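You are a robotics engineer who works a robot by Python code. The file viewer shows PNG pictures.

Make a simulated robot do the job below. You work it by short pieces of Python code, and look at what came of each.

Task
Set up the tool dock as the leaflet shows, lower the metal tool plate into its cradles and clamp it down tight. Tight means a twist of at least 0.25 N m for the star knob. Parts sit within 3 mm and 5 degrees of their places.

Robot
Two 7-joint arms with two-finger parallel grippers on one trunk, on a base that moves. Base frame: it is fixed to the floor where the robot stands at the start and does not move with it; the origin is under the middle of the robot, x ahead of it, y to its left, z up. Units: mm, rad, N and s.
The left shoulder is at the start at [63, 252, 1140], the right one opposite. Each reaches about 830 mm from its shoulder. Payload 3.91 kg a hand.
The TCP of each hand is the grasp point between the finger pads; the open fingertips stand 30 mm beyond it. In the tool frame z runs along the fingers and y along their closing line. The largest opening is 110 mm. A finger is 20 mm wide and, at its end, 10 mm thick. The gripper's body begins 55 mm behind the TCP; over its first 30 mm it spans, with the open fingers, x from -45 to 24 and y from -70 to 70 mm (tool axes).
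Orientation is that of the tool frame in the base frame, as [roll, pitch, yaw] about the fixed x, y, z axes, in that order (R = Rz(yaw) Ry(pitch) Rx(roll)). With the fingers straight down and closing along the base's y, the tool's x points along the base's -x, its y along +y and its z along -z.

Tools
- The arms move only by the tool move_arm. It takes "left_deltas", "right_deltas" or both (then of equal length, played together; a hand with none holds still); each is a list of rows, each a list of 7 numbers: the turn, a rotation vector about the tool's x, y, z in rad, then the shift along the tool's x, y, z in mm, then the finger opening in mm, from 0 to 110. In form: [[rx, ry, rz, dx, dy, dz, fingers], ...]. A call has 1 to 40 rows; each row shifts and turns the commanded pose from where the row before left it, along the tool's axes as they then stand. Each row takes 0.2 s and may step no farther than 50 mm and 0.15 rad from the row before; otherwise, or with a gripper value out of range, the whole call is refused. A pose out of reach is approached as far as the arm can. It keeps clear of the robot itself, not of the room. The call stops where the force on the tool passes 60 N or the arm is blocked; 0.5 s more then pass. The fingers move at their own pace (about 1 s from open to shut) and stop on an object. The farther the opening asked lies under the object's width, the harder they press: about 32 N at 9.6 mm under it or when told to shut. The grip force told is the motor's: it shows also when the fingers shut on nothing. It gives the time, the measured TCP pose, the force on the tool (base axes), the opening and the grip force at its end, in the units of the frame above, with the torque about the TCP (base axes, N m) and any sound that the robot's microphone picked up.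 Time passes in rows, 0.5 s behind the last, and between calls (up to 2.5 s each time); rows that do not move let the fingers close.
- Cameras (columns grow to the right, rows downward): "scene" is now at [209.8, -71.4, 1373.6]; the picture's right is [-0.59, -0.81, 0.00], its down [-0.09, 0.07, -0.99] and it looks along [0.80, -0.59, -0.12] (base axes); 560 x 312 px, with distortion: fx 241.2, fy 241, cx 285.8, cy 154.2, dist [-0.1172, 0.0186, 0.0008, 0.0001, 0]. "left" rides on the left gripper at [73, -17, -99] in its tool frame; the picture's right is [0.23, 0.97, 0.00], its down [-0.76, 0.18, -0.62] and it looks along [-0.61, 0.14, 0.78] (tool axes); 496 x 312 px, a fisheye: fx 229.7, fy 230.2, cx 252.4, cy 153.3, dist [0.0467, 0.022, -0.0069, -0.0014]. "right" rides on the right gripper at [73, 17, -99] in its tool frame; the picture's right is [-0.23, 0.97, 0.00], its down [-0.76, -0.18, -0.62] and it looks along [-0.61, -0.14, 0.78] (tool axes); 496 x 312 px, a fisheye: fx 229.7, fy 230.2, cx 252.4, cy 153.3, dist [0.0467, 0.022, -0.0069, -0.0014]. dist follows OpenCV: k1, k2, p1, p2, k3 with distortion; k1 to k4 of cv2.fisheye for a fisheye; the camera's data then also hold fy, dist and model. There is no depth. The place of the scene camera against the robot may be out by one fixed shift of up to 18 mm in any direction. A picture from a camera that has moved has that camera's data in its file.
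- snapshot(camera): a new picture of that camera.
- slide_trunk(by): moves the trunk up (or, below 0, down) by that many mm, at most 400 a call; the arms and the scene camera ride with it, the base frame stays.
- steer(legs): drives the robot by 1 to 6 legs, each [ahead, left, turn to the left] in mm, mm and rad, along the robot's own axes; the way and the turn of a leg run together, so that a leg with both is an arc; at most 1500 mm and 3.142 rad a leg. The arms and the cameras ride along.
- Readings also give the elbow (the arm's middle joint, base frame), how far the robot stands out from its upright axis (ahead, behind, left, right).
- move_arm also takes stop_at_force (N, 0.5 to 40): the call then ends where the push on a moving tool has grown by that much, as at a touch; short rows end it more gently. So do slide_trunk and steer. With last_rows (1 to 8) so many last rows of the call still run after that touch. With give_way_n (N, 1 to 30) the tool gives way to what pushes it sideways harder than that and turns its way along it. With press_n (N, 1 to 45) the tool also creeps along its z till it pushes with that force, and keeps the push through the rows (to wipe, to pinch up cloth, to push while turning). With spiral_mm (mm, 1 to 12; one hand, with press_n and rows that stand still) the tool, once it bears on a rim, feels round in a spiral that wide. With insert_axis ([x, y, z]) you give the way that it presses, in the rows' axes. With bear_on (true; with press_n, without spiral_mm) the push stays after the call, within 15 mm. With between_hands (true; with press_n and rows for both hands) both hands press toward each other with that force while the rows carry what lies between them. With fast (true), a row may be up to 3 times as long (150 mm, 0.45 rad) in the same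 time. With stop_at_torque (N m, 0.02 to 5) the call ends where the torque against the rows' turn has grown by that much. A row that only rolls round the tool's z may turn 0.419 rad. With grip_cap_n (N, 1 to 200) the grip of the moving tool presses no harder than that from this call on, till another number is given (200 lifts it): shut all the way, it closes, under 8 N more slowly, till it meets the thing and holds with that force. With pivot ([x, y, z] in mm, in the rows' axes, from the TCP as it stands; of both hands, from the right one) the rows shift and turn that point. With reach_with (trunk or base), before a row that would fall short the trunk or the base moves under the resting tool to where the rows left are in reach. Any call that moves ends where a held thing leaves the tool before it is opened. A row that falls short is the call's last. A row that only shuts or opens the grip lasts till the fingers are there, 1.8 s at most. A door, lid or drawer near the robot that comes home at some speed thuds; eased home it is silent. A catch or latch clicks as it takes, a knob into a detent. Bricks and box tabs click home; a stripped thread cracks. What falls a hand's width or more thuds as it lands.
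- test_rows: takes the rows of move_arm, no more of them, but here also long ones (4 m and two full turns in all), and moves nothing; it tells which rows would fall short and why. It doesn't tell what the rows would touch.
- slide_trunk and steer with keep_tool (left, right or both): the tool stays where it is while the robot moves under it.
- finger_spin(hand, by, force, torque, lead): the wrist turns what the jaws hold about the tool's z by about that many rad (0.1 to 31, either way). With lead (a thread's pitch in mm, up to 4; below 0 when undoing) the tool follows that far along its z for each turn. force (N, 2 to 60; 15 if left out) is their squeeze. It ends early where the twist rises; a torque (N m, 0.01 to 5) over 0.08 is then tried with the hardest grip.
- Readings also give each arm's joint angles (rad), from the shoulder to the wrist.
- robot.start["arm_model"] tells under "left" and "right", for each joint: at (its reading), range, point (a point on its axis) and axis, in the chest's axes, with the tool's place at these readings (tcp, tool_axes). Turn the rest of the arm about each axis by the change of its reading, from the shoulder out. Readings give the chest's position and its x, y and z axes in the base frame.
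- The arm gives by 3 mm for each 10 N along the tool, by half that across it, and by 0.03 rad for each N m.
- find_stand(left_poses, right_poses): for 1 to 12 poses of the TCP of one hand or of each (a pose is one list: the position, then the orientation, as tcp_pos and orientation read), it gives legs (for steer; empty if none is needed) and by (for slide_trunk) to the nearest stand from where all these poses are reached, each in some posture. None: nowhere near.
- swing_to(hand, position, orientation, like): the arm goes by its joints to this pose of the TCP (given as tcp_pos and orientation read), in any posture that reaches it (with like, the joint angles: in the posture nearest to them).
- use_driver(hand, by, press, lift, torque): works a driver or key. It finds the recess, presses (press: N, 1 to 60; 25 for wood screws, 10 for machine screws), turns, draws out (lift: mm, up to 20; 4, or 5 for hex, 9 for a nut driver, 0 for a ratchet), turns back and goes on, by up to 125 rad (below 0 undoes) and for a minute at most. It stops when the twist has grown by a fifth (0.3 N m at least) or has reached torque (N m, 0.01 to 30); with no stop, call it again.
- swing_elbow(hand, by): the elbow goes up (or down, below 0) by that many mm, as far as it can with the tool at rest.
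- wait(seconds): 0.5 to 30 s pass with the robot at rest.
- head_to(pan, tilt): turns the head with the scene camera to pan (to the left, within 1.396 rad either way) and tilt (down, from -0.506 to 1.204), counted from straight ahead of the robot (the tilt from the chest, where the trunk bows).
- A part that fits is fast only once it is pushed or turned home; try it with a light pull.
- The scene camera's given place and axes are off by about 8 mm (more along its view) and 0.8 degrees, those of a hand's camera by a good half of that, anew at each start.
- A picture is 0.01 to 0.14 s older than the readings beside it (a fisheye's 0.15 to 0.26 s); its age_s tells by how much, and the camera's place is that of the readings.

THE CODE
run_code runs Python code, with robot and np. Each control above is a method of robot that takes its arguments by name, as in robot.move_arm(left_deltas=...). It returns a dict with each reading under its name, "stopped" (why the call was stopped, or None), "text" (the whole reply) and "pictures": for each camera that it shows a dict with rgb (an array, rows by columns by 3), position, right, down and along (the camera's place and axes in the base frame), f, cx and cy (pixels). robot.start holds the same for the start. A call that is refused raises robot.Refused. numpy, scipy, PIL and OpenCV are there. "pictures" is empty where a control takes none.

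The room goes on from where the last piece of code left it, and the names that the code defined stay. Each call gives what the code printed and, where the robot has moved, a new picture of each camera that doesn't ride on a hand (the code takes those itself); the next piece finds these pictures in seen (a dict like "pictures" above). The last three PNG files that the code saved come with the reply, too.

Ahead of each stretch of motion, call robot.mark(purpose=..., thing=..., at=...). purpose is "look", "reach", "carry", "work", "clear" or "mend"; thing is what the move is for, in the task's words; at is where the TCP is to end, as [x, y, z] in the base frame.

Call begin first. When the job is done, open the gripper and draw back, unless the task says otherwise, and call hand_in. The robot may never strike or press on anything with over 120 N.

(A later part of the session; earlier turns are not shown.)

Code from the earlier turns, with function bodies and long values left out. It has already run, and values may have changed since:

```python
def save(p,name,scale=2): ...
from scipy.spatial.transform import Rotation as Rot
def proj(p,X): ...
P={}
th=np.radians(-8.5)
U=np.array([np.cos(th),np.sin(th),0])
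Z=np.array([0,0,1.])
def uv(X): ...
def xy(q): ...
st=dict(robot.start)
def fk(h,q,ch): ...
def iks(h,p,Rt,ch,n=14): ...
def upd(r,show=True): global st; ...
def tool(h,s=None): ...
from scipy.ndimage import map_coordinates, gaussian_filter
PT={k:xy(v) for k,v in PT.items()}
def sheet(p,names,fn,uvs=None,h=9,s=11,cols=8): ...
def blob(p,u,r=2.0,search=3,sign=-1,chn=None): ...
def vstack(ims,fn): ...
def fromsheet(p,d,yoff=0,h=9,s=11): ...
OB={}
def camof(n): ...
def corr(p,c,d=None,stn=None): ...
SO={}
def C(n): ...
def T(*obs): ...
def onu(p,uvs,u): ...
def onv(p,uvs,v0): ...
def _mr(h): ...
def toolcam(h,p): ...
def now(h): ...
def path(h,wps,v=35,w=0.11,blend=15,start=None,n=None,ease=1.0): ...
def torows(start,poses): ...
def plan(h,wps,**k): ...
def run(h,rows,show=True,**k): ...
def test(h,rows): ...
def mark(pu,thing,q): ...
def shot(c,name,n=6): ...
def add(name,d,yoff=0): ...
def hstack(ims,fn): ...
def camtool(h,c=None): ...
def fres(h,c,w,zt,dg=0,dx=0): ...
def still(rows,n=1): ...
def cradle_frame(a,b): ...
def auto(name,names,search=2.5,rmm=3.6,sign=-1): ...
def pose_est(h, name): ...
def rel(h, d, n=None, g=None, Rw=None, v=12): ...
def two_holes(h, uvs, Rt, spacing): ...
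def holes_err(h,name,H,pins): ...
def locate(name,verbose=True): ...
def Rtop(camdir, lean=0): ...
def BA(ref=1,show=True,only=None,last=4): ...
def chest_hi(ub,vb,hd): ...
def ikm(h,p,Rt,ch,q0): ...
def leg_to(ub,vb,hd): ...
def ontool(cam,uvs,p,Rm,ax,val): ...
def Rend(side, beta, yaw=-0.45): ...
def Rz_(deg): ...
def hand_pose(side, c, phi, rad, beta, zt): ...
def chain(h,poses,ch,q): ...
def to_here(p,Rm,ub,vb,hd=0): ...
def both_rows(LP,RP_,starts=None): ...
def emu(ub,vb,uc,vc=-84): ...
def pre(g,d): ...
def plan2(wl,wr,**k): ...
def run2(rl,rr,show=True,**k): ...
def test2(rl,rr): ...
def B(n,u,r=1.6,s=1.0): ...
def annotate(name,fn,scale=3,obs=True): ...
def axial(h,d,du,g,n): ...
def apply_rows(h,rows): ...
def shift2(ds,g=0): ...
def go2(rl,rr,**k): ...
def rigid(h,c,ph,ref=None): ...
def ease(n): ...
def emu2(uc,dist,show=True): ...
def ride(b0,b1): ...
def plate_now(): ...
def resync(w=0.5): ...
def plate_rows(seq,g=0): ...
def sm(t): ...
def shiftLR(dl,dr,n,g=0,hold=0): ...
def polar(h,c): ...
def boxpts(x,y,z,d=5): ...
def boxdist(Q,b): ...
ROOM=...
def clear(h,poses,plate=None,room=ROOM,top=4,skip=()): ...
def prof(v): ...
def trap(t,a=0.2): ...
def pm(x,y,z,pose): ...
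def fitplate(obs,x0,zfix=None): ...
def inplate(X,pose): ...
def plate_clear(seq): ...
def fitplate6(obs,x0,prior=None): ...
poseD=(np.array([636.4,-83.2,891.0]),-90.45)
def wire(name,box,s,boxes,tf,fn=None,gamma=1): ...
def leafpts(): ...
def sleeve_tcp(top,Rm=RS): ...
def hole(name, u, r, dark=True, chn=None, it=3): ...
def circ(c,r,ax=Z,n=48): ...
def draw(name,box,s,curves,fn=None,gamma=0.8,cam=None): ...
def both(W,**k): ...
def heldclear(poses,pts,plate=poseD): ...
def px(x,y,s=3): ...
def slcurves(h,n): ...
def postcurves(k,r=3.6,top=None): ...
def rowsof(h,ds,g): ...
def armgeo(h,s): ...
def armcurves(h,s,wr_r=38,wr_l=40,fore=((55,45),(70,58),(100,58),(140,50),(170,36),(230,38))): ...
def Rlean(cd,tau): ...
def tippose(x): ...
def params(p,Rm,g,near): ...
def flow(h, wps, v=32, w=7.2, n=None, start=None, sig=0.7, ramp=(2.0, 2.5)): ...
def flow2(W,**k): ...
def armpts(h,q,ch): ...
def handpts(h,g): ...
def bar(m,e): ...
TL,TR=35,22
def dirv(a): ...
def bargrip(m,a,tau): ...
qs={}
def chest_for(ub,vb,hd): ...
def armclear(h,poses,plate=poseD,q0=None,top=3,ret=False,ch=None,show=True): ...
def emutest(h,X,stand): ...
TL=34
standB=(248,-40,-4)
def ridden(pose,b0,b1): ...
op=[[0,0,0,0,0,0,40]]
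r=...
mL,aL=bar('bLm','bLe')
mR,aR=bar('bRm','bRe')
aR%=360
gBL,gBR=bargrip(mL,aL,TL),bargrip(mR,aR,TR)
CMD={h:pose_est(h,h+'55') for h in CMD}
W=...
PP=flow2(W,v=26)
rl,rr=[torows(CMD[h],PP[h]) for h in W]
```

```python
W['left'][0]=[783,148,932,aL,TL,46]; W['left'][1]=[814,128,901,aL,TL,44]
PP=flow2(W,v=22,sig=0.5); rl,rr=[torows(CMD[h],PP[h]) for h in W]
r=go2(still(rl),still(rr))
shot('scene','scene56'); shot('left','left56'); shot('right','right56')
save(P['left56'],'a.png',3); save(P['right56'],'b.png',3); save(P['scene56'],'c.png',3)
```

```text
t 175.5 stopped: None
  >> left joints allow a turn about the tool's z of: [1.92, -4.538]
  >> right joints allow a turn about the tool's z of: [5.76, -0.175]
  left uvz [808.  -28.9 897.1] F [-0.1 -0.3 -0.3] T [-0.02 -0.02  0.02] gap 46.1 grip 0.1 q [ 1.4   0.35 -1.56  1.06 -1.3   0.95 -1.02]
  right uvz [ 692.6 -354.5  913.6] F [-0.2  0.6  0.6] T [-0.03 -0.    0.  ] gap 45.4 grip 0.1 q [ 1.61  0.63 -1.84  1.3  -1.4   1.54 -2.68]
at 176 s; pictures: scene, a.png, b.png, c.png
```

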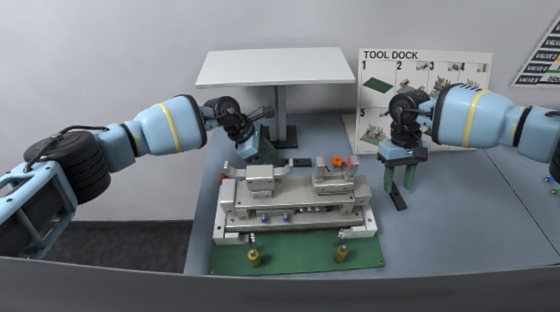

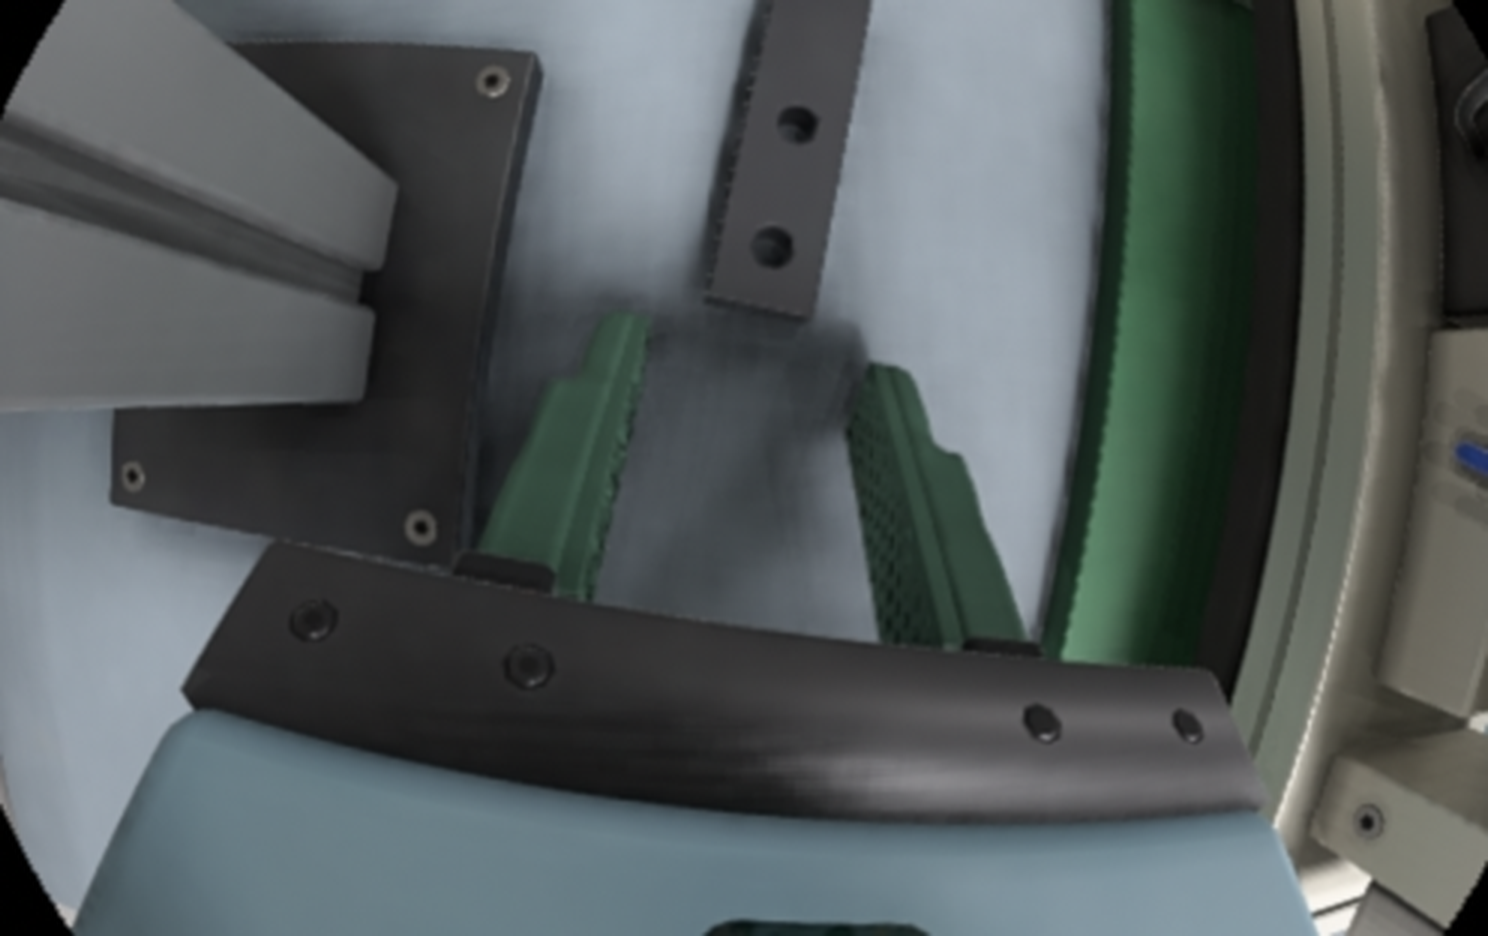

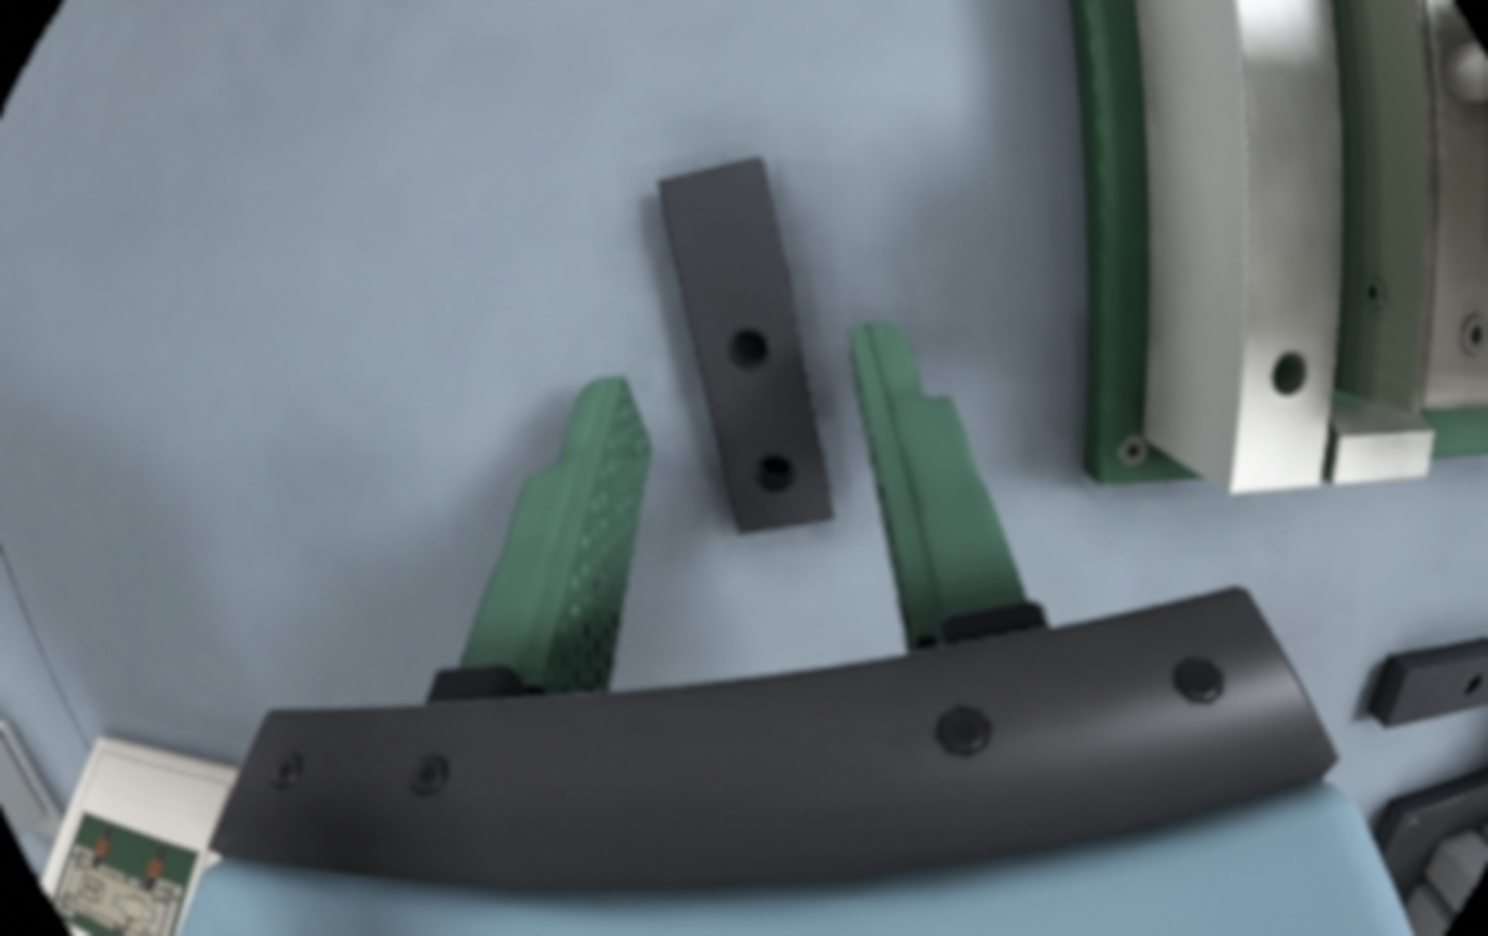

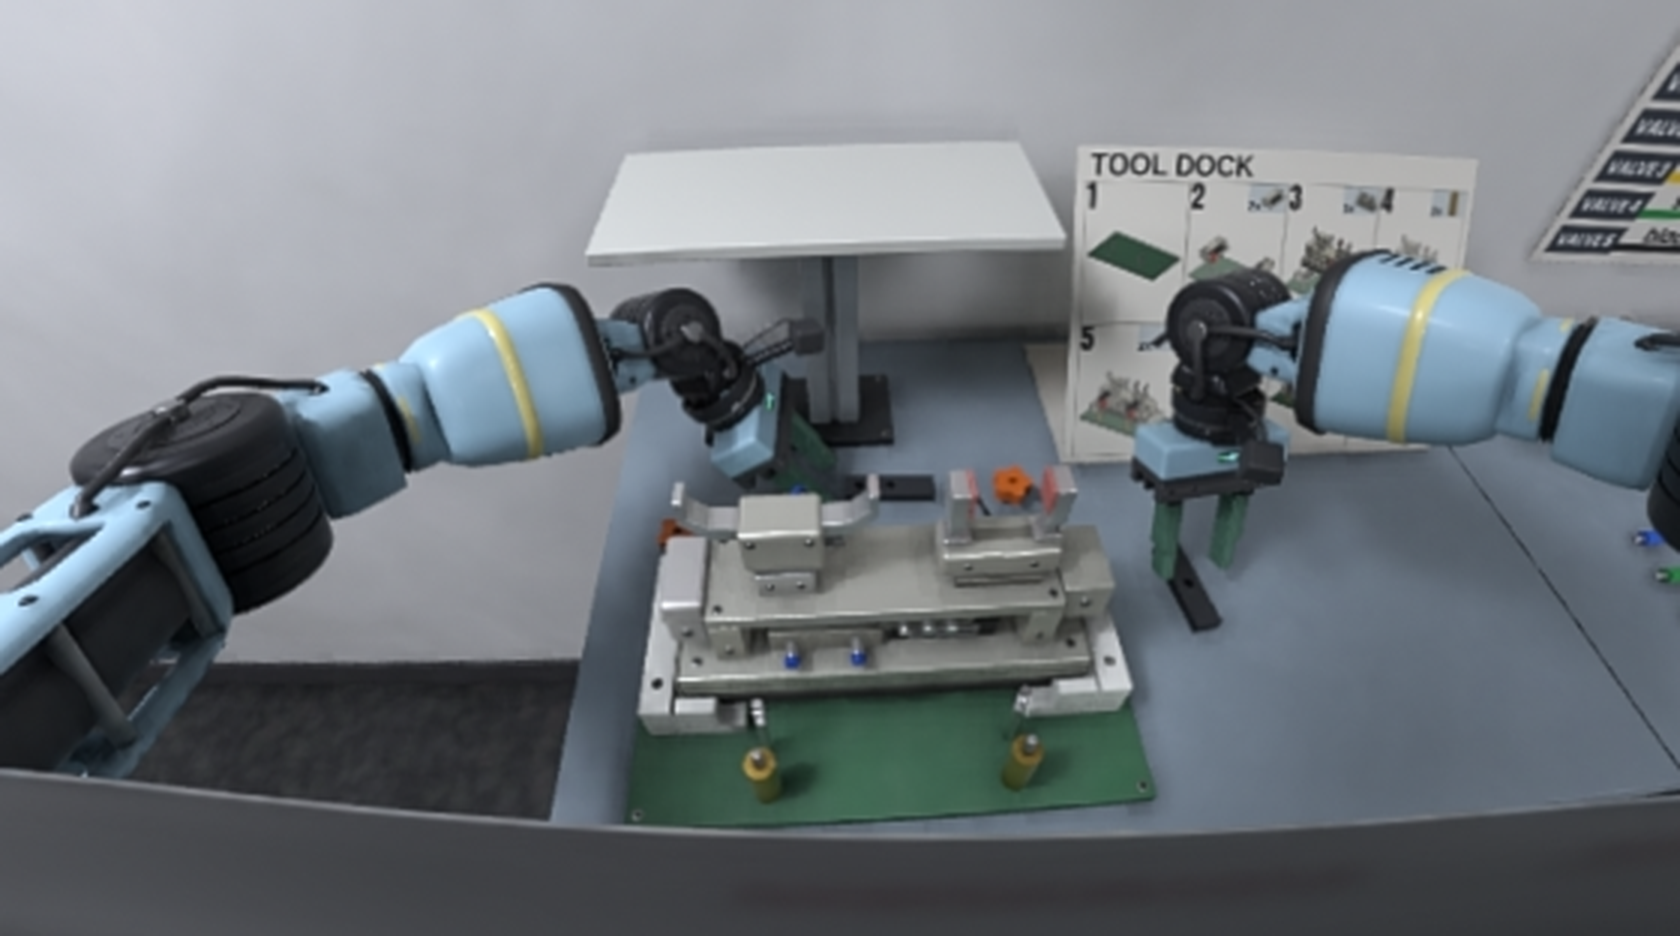

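```python
from scipy.optimize import minimize
def rim(name,X0,r,dark=True,search=2.5,cam=None,ax=Z,chn=None,arc=None,fitr=True):
    c=cam or C(name); g=c['rgb'].astype(float); g=g.mean(2) if chn is None else g[...,chn]; g=np.log(gaussian_filter(g,0.5)+8)
    a=np.cross(ax,U); a/=np.linalg.norm(a); b=np.cross(ax,a); t=np.linspace(0,2*np.pi,48,endpoint=False)[:,None]; D=np.cos(t)*a+np.sin(t)*b
    if arc is not None: D=D[arc(D)]
    def sc(x):
        X=X0+a*x[0]+b*x[1]; rr_=r+(x[2] if fitr else 0)
        qi,qo=proj(c,X+D*(rr_-0.6)),proj(c,X+D*(rr_+0.6))
        d=(map_coordinates(g,qo[:,::-1].T,order=1,mode='nearest')-map_coordinates(g,qi[:,::-1].T,order=1,mode='nearest'))*(1 if dark else -1)
        return -np.mean(np.sign(d)*np.sqrt(np.abs(d)))
    G=[(sc([i,j,0]),i,j) for i in np.arange(-search,search+.01,.5) for j in np.arange(-search,search+.01,.5)]; _,i,j=min(G)
    s=minimize(sc,[i,j,0],method='Nelder-Mead',options=dict(initial_simplex=np.array([i,j,0])+np.vstack([np.zeros(3),np.eye(3)*.3]),xatol=.01,fatol=1e-5))
    X=X0+a*s.x[0]+b*s.x[1]; return proj(c,X),X,r+s.x[2]
for n,ks in [('left56',['bLm','bLe']),('right56',['bRm','bRe','dRf'])]:
    OB[n]={}
    for k in ks:
        u,X,r_=rim(n,PT[k],4.4 if k[0]=='b' else 3.3,search=3); OB[n][k]=u; print(n,k,uv(X-PT[k]).round(2),round(r_,2))
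BA(only=['bLm','bLe','bRm','bRe'],last=2)
def barcurves(m,e,w=11.5,n_=41,b_=15,t=12):
    x=(m-e)/np.linalg.norm(m-e); y=np.cross(Z,x); y/=np.linalg.norm(y); z=np.cross(x,y)
    def rect(o): 
        c=[m+x*n_+y*w,m+x*n_-y*w,e-x*b_-y*w,e-x*b_+y*w,m+x*n_+y*w]; return np.vstack([np.linspace(a,b,8) for a,b in zip(c,c[1:])])-z*o
    return [rect(0),rect(t),circ(m,4.4,z),circ(e,4.4,z)]
hstack([draw('left56',(220,0,305,120),8,barcurves(PT['bLm'],PT['bLe']),gamma=.6),draw('right56',(205,40,295,190),7,barcurves(PT['bRm'],PT['bRe']),gamma=.6)],'a.png')
for h in CMD: print(params(*pose_est(h,h+'56'),0,-90 if h=='left' else 180).round(1),uv(pose_est(h,h+'56')[1][:,1]))
```

```text
left56 bLm [0.86 0.83 0.  ] 4.35
left56 bLe [0.99 0.83 0.  ] 4.46
right56 bRm [-0.05  2.27  0.  ] 3.3
right56 bRe [1.   1.48 0.  ] 3.96
right56 dRf [0.98 1.86 0.  ] 3.62
left [ 1.172 -1.463 -2.226] [ 0.387 -0.006  0.308]
right [ 2.391 -6.359  4.123] [-0.169  0.222 -0.089]
scene [ 3.041 11.068 -5.654] [ 0.501 -0.819 -0.459]
{0: (array([0.419, 0.601]), np.float64(-0.05)), 2: (array([-0.28 ,  0.098]), np.float64(0.01)), 3: (array([-0.452,  1.626]), np.float64(-0.01)), 4: (array([-0.032, -0.052]), np.float64(0.02)), 5: (array([-0.112, -0.824]), np.float64(0.02)), 1: (array([0., 0.]), np.float64(0.0))} finger [ 9.445 27.319  0.369]
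left56 rms 0.04 [-0.502 -0.235  0.119] [-0.004  0.013  0.   ] []
right56 rms 0.47 [-0.364 -1.119 -0.135] [-0.033  0.003  0.062] [('bRm', array([-0.4,  0.9]))]
bLm [ 805.3 -105.7  873.4] [0.4 0.3 0.6]
bLe [806.9 -75.7 873.5] [0.4 0.3 0.6]
bRm [ 675.5 -356.8  873.4] [0.4 0.4 0.6]
bRe [ 705.3 -353.5  873.5] [0.4 0.4 0.6]
[807.7 -46.3 875.7 -92.7  33.9   0. ] [-0.999  0.047  0.002]
[ 682.  -357.   889.6  186.6   22.1    0. ] [-0.115  0.993  0.003]
at 176 s; pictures: a.png
```

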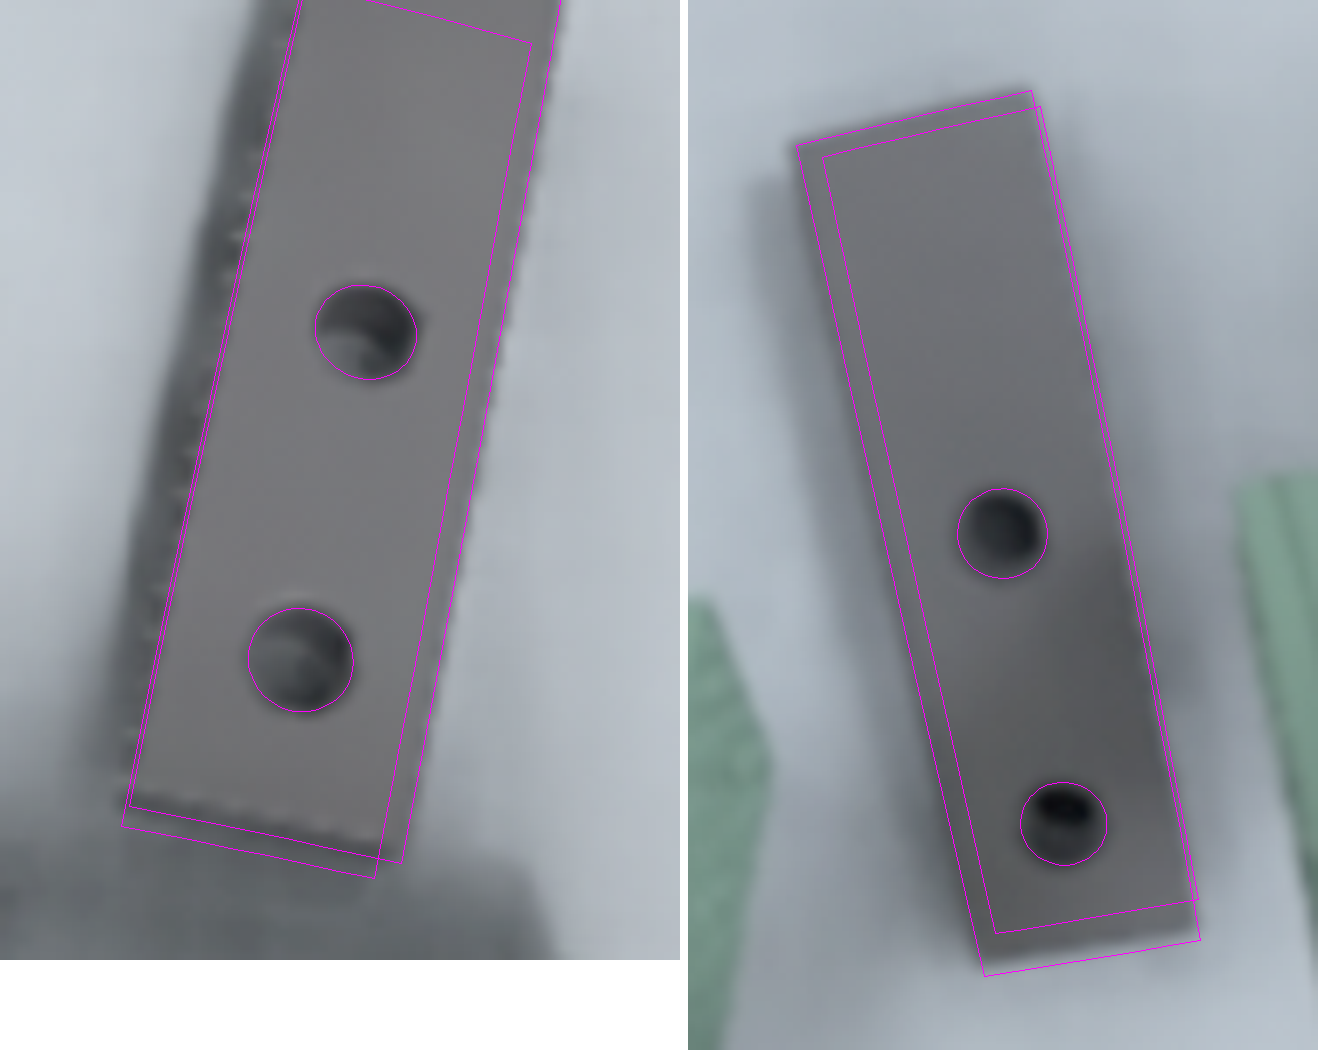

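```python
OB['right56']['bRm']=proj(C('right56'),PT['bRm'])
CMD={h:pose_est(h,h+'56') for h in CMD}
mL,aL=bar('bLm','bLe'); mR,aR=bar('bRm','bRe'); aR%=360; gBL,gBR=bargrip(mL,aL,TL),bargrip(mR,aR,TR)
W={'left':[list((gBL-dirv(aL)*16)[:2])+[874,aL,TL,42],list(gBL)+[aL,TL,38]],'right':[list((gBR-dirv(aR)*2)[:2])+[gBR[2]+8,aR,TR,42],list(gBR)+[aR,TR,38]]}
PP=flow2(W,v=9,ramp=(1,2)); rl,rr=[torows(CMD[h],PP[h]) for h in W]
r=go2(rl,rr,stop_at_force=3)
if not r['stopped']:
    r=run2([[0,0,0,0,0,0,0]],[[0,0,0,0,0,0,0]])
shot('scene','scene57'); shot('left','left57'); shot('right','right57')
save(P['left57'],'a.png',3); save(P['right57'],'b.png',3)
```

```text
t 178.8 stopped: stopped in row 9 (right hand): the force on the tool changed by as much as was asked; the commanded pose now lies on the row's line, as far along as the tool got
  >> left joints allow a turn about the tool's z of: [1.92, -4.189]
  >> right joints allow a turn about the tool's z of: [5.76, -0.175]
  >> stopped in row 9 (right hand): the force on the tool changed by as much as was asked; the commanded pose now lies on the row's line, as far along as the tool got
  left uvz [806.5 -87.8 890.9] F [-1.3 -1.2  0.5] T [-0.04 -0.01 -0.03] gap 38.6 grip 0.1 q [ 1.39  0.18 -1.56  0.92 -1.31  0.94 -1.02]
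  right uvz [ 684.3 -354.3  891.3] F [-0.2  0.5  0.3] T [ 0.03 -0.01  0.03] gap 37.6 grip 0.6 q [ 1.57  0.63 -1.86  1.3  -1.43  1.5  -2.68]
at 179 s; pictures: scene, a.png, b.png
```

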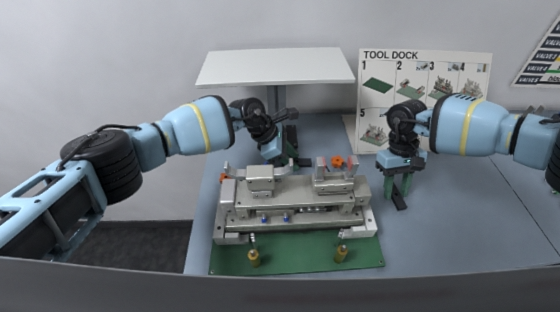

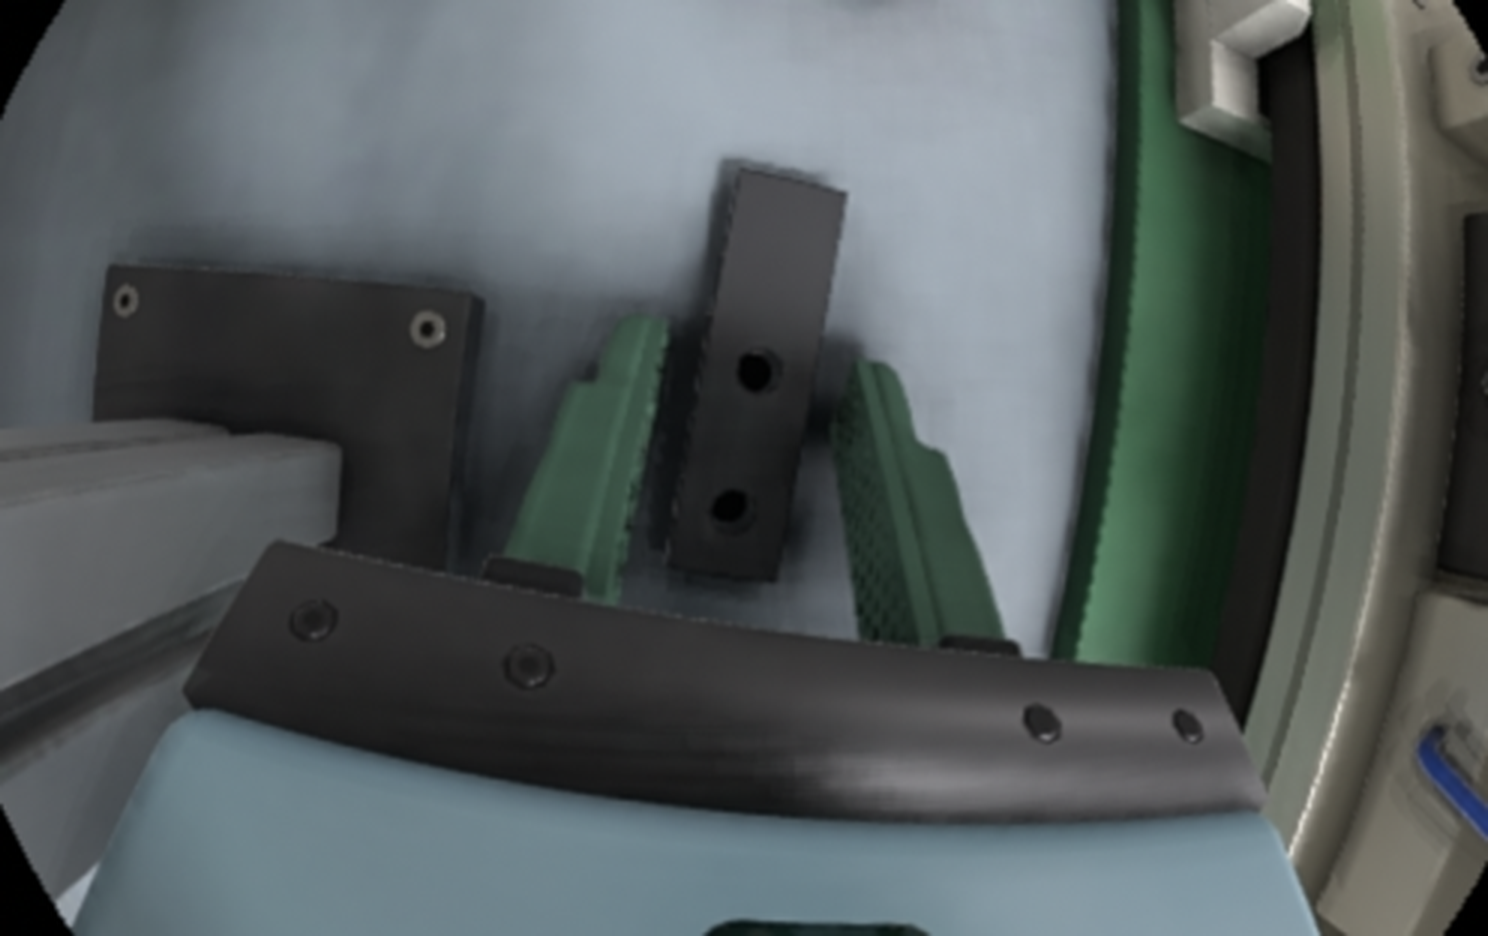

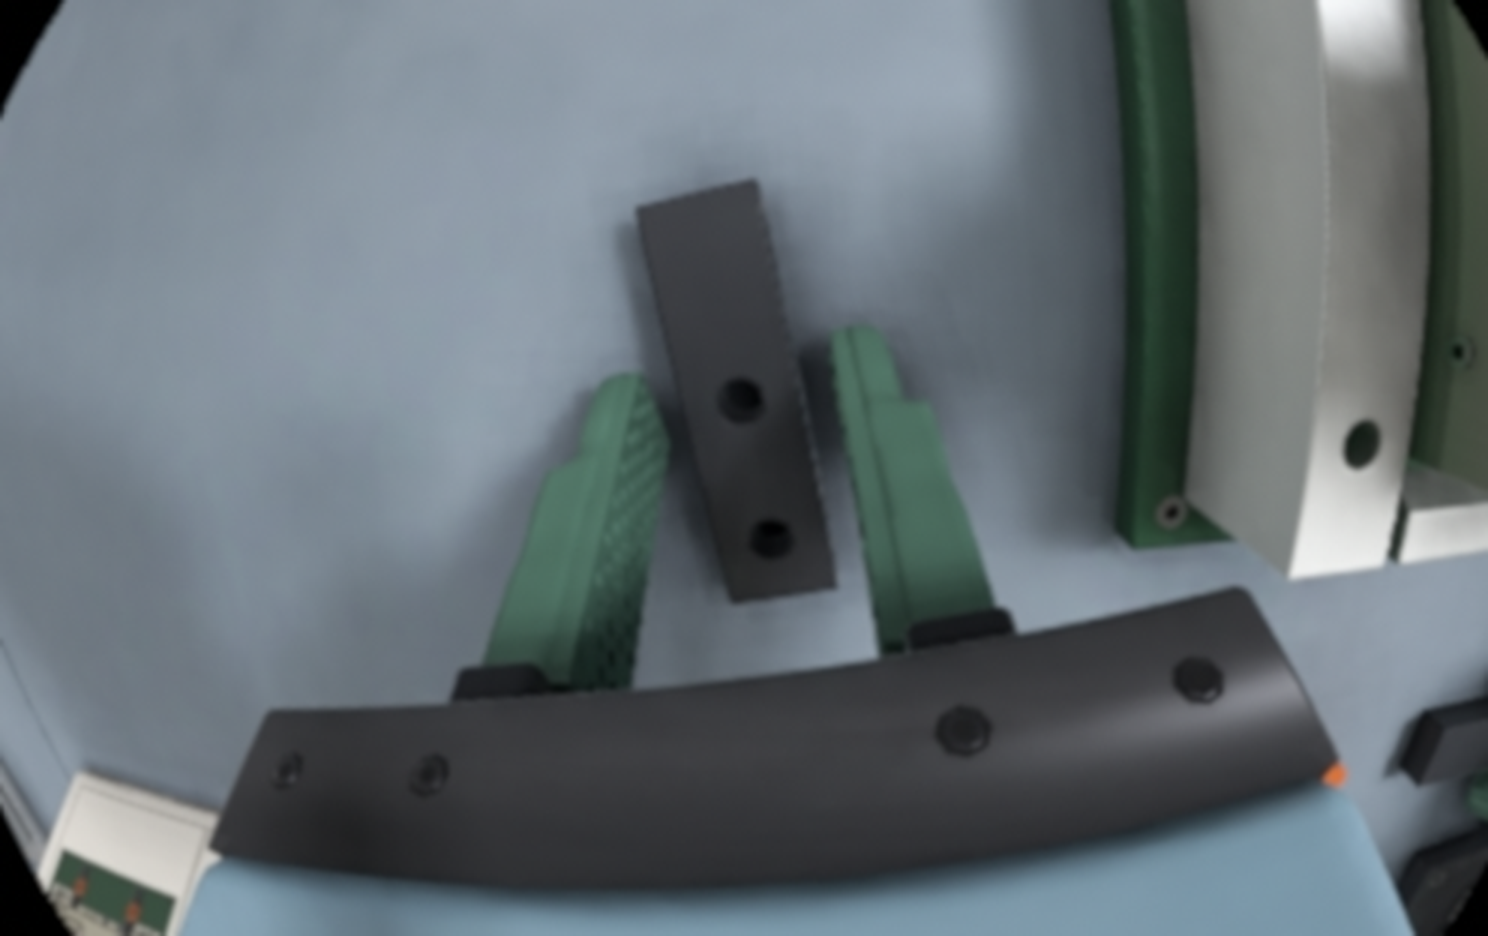

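```python
CMD={h:now(h) for h in CMD}
rl=rowsof('left',[[0,0,0.5]],34)+[[0,0,0,0,0,0,0]]; rr=rowsof('right',[[0,0,0.8]],34)+[[0,0,0,0,0,0,0]]
r=go2(rl,rr)
shot('scene','scene58'); shot('left','left58'); shot('right','right58')
BH={}
ims=[]
for h,n,ks in [('left','left58',['bLm','bLe']),('right','right58',['bRm','bRe'])]:
    X=[]
    for k in ks:
        u,x,r_=rim(n,PT[k],4.45,search=2.5,fitr=False); X.append(x); print(n,k,uv(x-PT[k]).round(2))
    print(np.linalg.norm(X[0]-X[1]))
    ims.append(draw(n,(200,45,300,210),6,barcurves(*X,w=12,n_=41.5,b_=13.5),gamma=.55))
hstack(ims,'a.png')
```

```text
t 179.8 stopped: None
  >> left joints allow a turn about the tool's z of: [1.92, -4.189]
  >> right joints allow a turn about the tool's z of: [5.76, -0.349]
  left uvz [805.7 -88.5 891.3] F [-0.6  0.4 -0.7] T [-0.02 -0.   -0.02] gap 23.3 grip 31.7 q [ 1.39  0.19 -1.56  0.93 -1.31  0.94 -1.01]
  right uvz [ 685.2 -354.1  892. ] F [0.3 0.3 0.3] T [0.   0.04 0.03] gap 23.5 grip 31.9 q [ 1.57  0.63 -1.86  1.3  -1.43  1.51 -2.68]
left58 bLm [-1.11 -0.02  0.  ]
left58 bLe [ 0.68 -2.4   0.  ]
27.835105963512017
right58 bRm [ 0.84 -0.19  0.  ]
right58 bRe [ 0.48 -0.22  0.  ]
29.708465907127255
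at 180 s; pictures: scene, a.png
```

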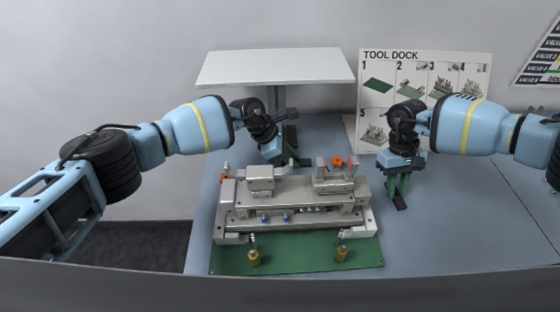

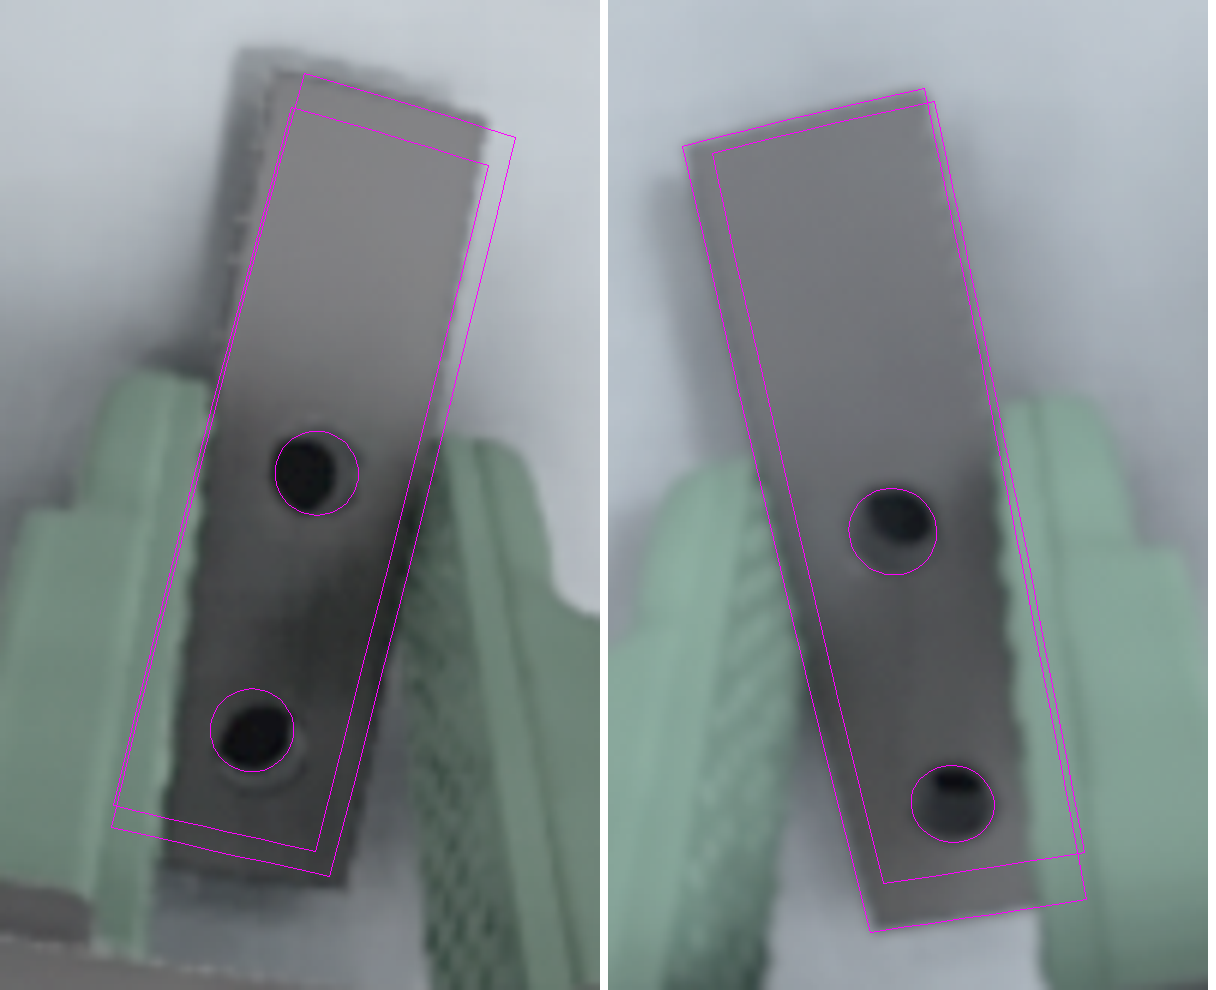

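```python
def barframe(m,yaw,pitch=0,roll=0):
    Rb=Rot.from_euler('z',th+np.radians(yaw)).as_matrix()@Rot.from_euler('y',np.radians(pitch)).as_matrix()@Rot.from_euler('x',np.radians(roll)).as_matrix(); return m,Rb
def baredges(h):
    E=[]
    for y in np.linspace(-10,10,9): E.append(((41.5,y,0),(1,0,0)))
    for y in np.linspace(-5,5,5): E.append(((-43.5,y,0),(-1,0,0)))
    for x in np.linspace(14,39,12):
        E.append(((x,12,0),(0,1,0))); E.append(((x,-12,0),(0,-1,0)))
    return np.array([e[0] for e in E],float),np.array([e[1] for e in E],float)
def fitbar(h,name,m0,yaw0,zfree=False):
    c=C(name); g=np.log(gaussian_filter(c['rgb'].astype(float).mean(2),0.6)+15); Ep,En=baredges(h)
    t=np.linspace(0,2*np.pi,20,endpoint=False); Hn=np.c_[np.cos(t),np.sin(t),0*t]
    def val(X): return map_coordinates(g,proj(c,X)[:,::-1].T,order=1,mode='nearest')
    def sc(x):
        m,Rb=barframe(m0+xy([x[0],x[1],x[3] if zfree else 0]),yaw0+x[2]); f=lambda L:m+L@Rb.T
        d=val(f(Ep+En*.6))-val(f(Ep-En*.6)); s=np.sum(np.sign(d)*np.sqrt(np.abs(d)))
        for hx in (0,-30):
            d=val(f([hx,0,0]+Hn*5.1))-val(f([hx,0,0]+Hn*3.9)); s+=0.5*np.sum(np.sign(d)*np.sqrt(np.abs(d)))
        return -s
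    k=4 if zfree else 3; best=min((minimize(sc,np.r_[i,j,0,0][:k],method='Nelder-Mead',options=dict(initial_simplex=np.r_[i,j,0,0][:k]+np.vstack([np.zeros(k),np.eye(k)*.5]),xatol=.02)) for i in(-1,0,1) for j in(-1,0,1)),key=lambda s:s.fun)
    x=best.x; print(name,x.round(2),round(best.fun,1)); return barframe(m0+xy([x[0],x[1],x[3] if zfree else 0]),yaw0+x[2])
ims=[]
for h,n,k,a in [('left','left58','bLm',aL),('right','right58','bRm',aR)]:
    m,Rb=fitbar(h,n,PT[k],a); p,Rm=pose_est(h,n); BH[h]=(Rm.T@(m-p),Rm.T@Rb); print(h,BH[h][0],np.degrees(Rot.from_matrix(BH[h][1]).as_euler('xyz')))
    ims.append(draw(n,(200,45,300,210),6,barcurves(m,m-Rb[:,0]*30,w=12,n_=41.5,b_=13.5),gamma=.55))
hstack(ims,'a.png')
CMD={h:pose_est(h,h+'58') for h in CMD}; tl=params(*CMD['left'],0,-90); tr=params(*CMD['right'],0,180); print(tl,tr)
W={'left':[[tl[0]+.5,tl[1]+8,878,aL,TL,0,10],[806,0,880,aL,TL,0],[808,48,884,aL,TL,0],[806,85,912,aL,TL,0],[785,135,940,aL+2,TL,0],[715,165,975,aL+14,TL,0]],
   'right':[[tr[0],tr[1],tr[2]+22,aR,TR,0,10],[672,-362,935,aR-14,TR,0],[650,-345,980,95,TR,0]]}
PP=flow2(W,v=24,sig=0.5)
def barpts(h): return BH[h][0]+boxpts((-43.5,41.5),(-12,12),(-12,0),6)@BH[h][1].T
for h in W:
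    clear(h,[(p,Rm,23.5) for p,Rm,g in PP[h]],poseD,top=4,skip=[('finger','table')]); armclear(h,PP[h]); heldclear(PP[h],barpts(h))
b=np.array(st['robot x, y, heading']); standA=(186,-84,0); tb=np.r_[xy([standA[0],standA[1],0])[:2],th+np.radians(standA[2])]
for h in W:
    ps=[ridden(PP[h][-1],b,b+(tb-b)*a) for a in np.linspace(0,1,6)]; print(params(*ps[-1],0).round()); clear(h,ps,poseD,top=3); heldclear(ps,barpts(h))
rl,rr=[torows(CMD[h],PP[h]) for h in W]
for r_ in (rl,rr): print(np.linalg.norm(np.array(r_)[:,3:6],axis=1).round(0),np.linalg.norm(np.array(r_)[:,:3],axis=1).max())
ok=test2(rl,rr)
```

```text
left58 [ 0.45 -0.19 -1.14] -17.7
left [ 3.293 -0.897 24.672] [179.533 -33.909   1.064]
right58 [ 0.73 -0.19  0.07] -30.0
right [ 1.283 -0.115 21.59 ] [179.75  -22.069   0.073]
[ 804.939 -104.454  869.644  -93.255   33.912    0.   ] [ 675.343 -357.026  867.929  186.535   22.07     0.   ]
left [((3.2, 10), ('cam', 'shelf')), ((13.2, 8), ('finger', 'knL')), ((15.6, 0), ('body', 'column')), ((35.8, 5), ('body', 'knL'))]
 arm left [((13, 7), ('wrist', 'shelf')), ((19, 1), ('fore', 'shelf')), ((46, 0), ('fore', 'horn'))] q [ 1.47  1.13 -1.52  1.87 -1.36  0.94 -0.71] elbow [ 464.  486. 1206.] err 0.0
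 held [((23.6, 9), 'knL'), ((46.5, 3), 'foot'), ((53.2, 0), 'knR'), ((54.3, 15), 'crL')]
right [((36.7, 0), ('body', 'crR')), ((49.5, 0), ('body', 'pblk')), ((55.4, 0), ('body', 'base')), ((55.8, 0), ('finger', 'board'))]
 arm right [((93, 0), ('wrist', 'pblk')), ((94, 2), ('wrist', 'shelf')), ((101, 0), ('wrist', 'crR'))] q [ 1.75  1.09 -1.78  1.83 -1.28  1.18 -1.1 ] elbow [ 402. -588. 1244.] err 0.0
 held [((65.1, 17), 'pblk'), ((65.2, 0), 'board'), ((65.5, 11), 'crR'), ((81.5, 14), 'base')]
[639. 158. 975. -75.  34.   0.]
left [((80.7, 5), ('finger', 'hblk')), ((84.3, 5), ('finger', 'crL')), ((86.9, 0), ('cam', 'shelf'))]
 held [((47.5, 5), 'hblk'), ((56.8, 5), 'crL'), ((60.1, 5), 'base'), ((77.5, 5), 'bridge')]
[ 610. -356.  980.   99.   22.    0.]
right [((96.1, 0), ('finger', 'pblk')), ((100.7, 0), ('finger', 'crR')), ((111.8, 0), ('cam', 'pf1'))]
 held [((65.1, 0), 'pblk'), ((73.3, 0), 'crR'), ((83.3, 0), 'base'), ((101.1, 0), 'bridge')]
[ 3. 10. 19. 23. 23. 23. 23. 22. 22. 22. 22. 23. 22. 22. 23. 23. 15.  6.] 0.056458655238568245
[ 3.  8. 11. 18. 19. 11.  5.  5.  5.  5.  5.  5.  5.  5.  5.  5.  3.  1.] 0.11625350405444745
18 rows: every row is in reach
at 180 s; pictures: scene, a.png
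```

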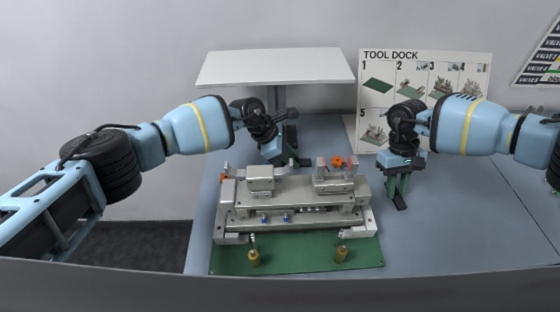

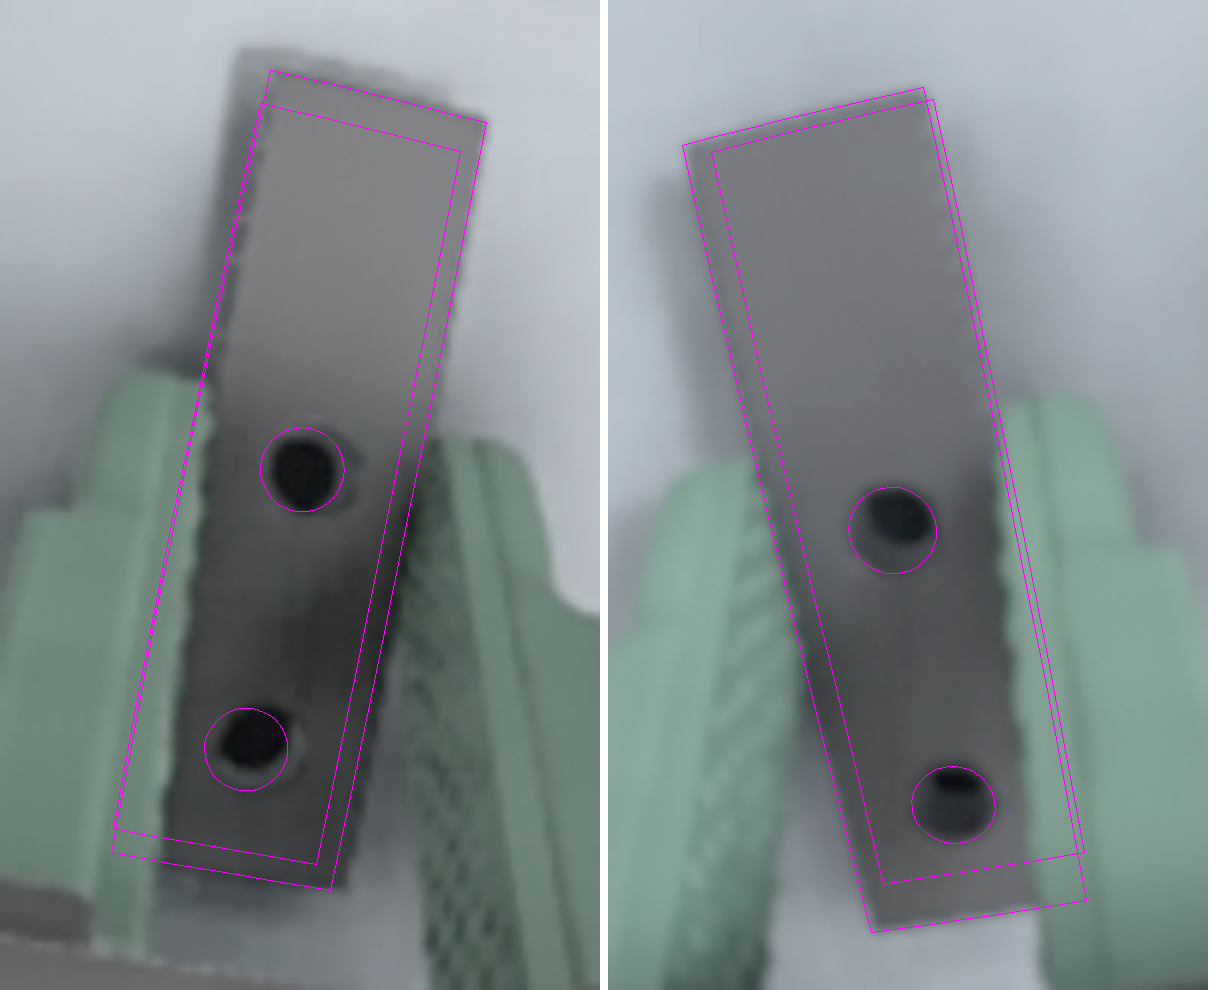

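```python
BH['left']=(np.array([3.3,0.3,24.67]),Rot.from_euler('xyz',np.radians([180,-33.9,0])).as_matrix())
W['left']=[[tl[0]+.5,tl[1]+8,877,aL,TL,0,10],[807,0,878,aL,TL,0],[810,48,880,aL,TL,0],[811,85,895,aL,TL,0],[806,135,903,aL,TL,0],[772,162,935,aL+3,TL,0],[715,165,975,aL+14,TL,0]]
PP=flow2(W,v=24,sig=0.5)
clear('left',[(p,Rm,23.5) for p,Rm,g in PP['left']],poseD,top=4,skip=[('finger','table')]); armclear('left',PP['left']); heldclear(PP['left'],barpts('left'))
rl,rr=[torows(CMD[h],PP[h]) for h in W]
if test2(rl,rr):
    mark('carry','black bars',[541,5,957])
    r=go2(rl,rr)
    if not r['stopped']:
        r=upd(robot.steer(legs=[leg_to(*standA)])); CUR=6; SO[6]=SO[5].copy()
        b1=np.array(st['robot x, y, heading']); print(uv([b1[0],b1[1],0]),np.degrees(b1[2]-th))
    CMD={h:now(h) for h in CMD}
    shot('scene','scene59'); shot('left','left59'); shot('right','right59')
    save(P['left59'],'a.png',2); save(P['right59'],'b.png',2); save(P['scene59'],'c.png',3)
```

```text
left [((14.4, 7), ('finger', 'knL')), ((15.6, 0), ('body', 'column')), ((18.6, 11), ('cam', 'shelf')), ((33.9, 5), ('body', 'knL'))]
 arm left [((15, 7), ('wrist', 'shelf')), ((20, 1), ('fore', 'shelf')), ((46, 0), ('fore', 'horn'))] q [ 1.46  1.13 -1.5   1.87 -1.37  0.94 -0.71] elbow [ 463.  486. 1205.] err 0.0
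 held [((19.1, 12), 'knL'), ((47.9, 4), 'foot'), ((53.5, 0), 'knR'), ((53.8, 15), 'crL')]
19 rows: every row is in reach
t 184.0 stopped: None
  >> left joints allow a turn about the tool's z of: [2.269, -3.665]
  >> right joints allow a turn about the tool's z of: [4.189, -1.92]
  left uvz [711.3 182.5 996.4] F [-0.   0.8 -1.5] T [0.01 0.02 0.  ] gap 23.3 grip 32.2 q [ 1.45  1.14 -1.5   1.87 -1.36  0.94 -0.72]
  right uvz [ 649.6 -354.2 1003.8] F [-0.5  0.6 -2.5] T [-0.01  0.03 -0.01] gap 23.5 grip 31.5 q [ 1.73  1.09 -1.76  1.83 -1.28  1.18 -1.1 ]
t 185.7 stopped: None
  left uvz [636.7 174.9 995.5] F [ 0.6  0.5 -1.5] T [ 0.04  0.03 -0.02] gap 23.3 grip 31.5 q [ 1.45  1.14 -1.5   1.86 -1.36  0.94 -0.72]
  right uvz [ 614.1 -363.  1002.8] F [ 0.1 -0.4 -1.6] T [-0.03 -0.05  0.01] gap 23.5 grip 32.4 q [ 1.73  1.09 -1.76  1.83 -1.28  1.18 -1.1 ]
[188.767 -84.527   0.   ] 0.020224632063817482
at 186 s; pictures: scene, a.png, b.png, c.png
```

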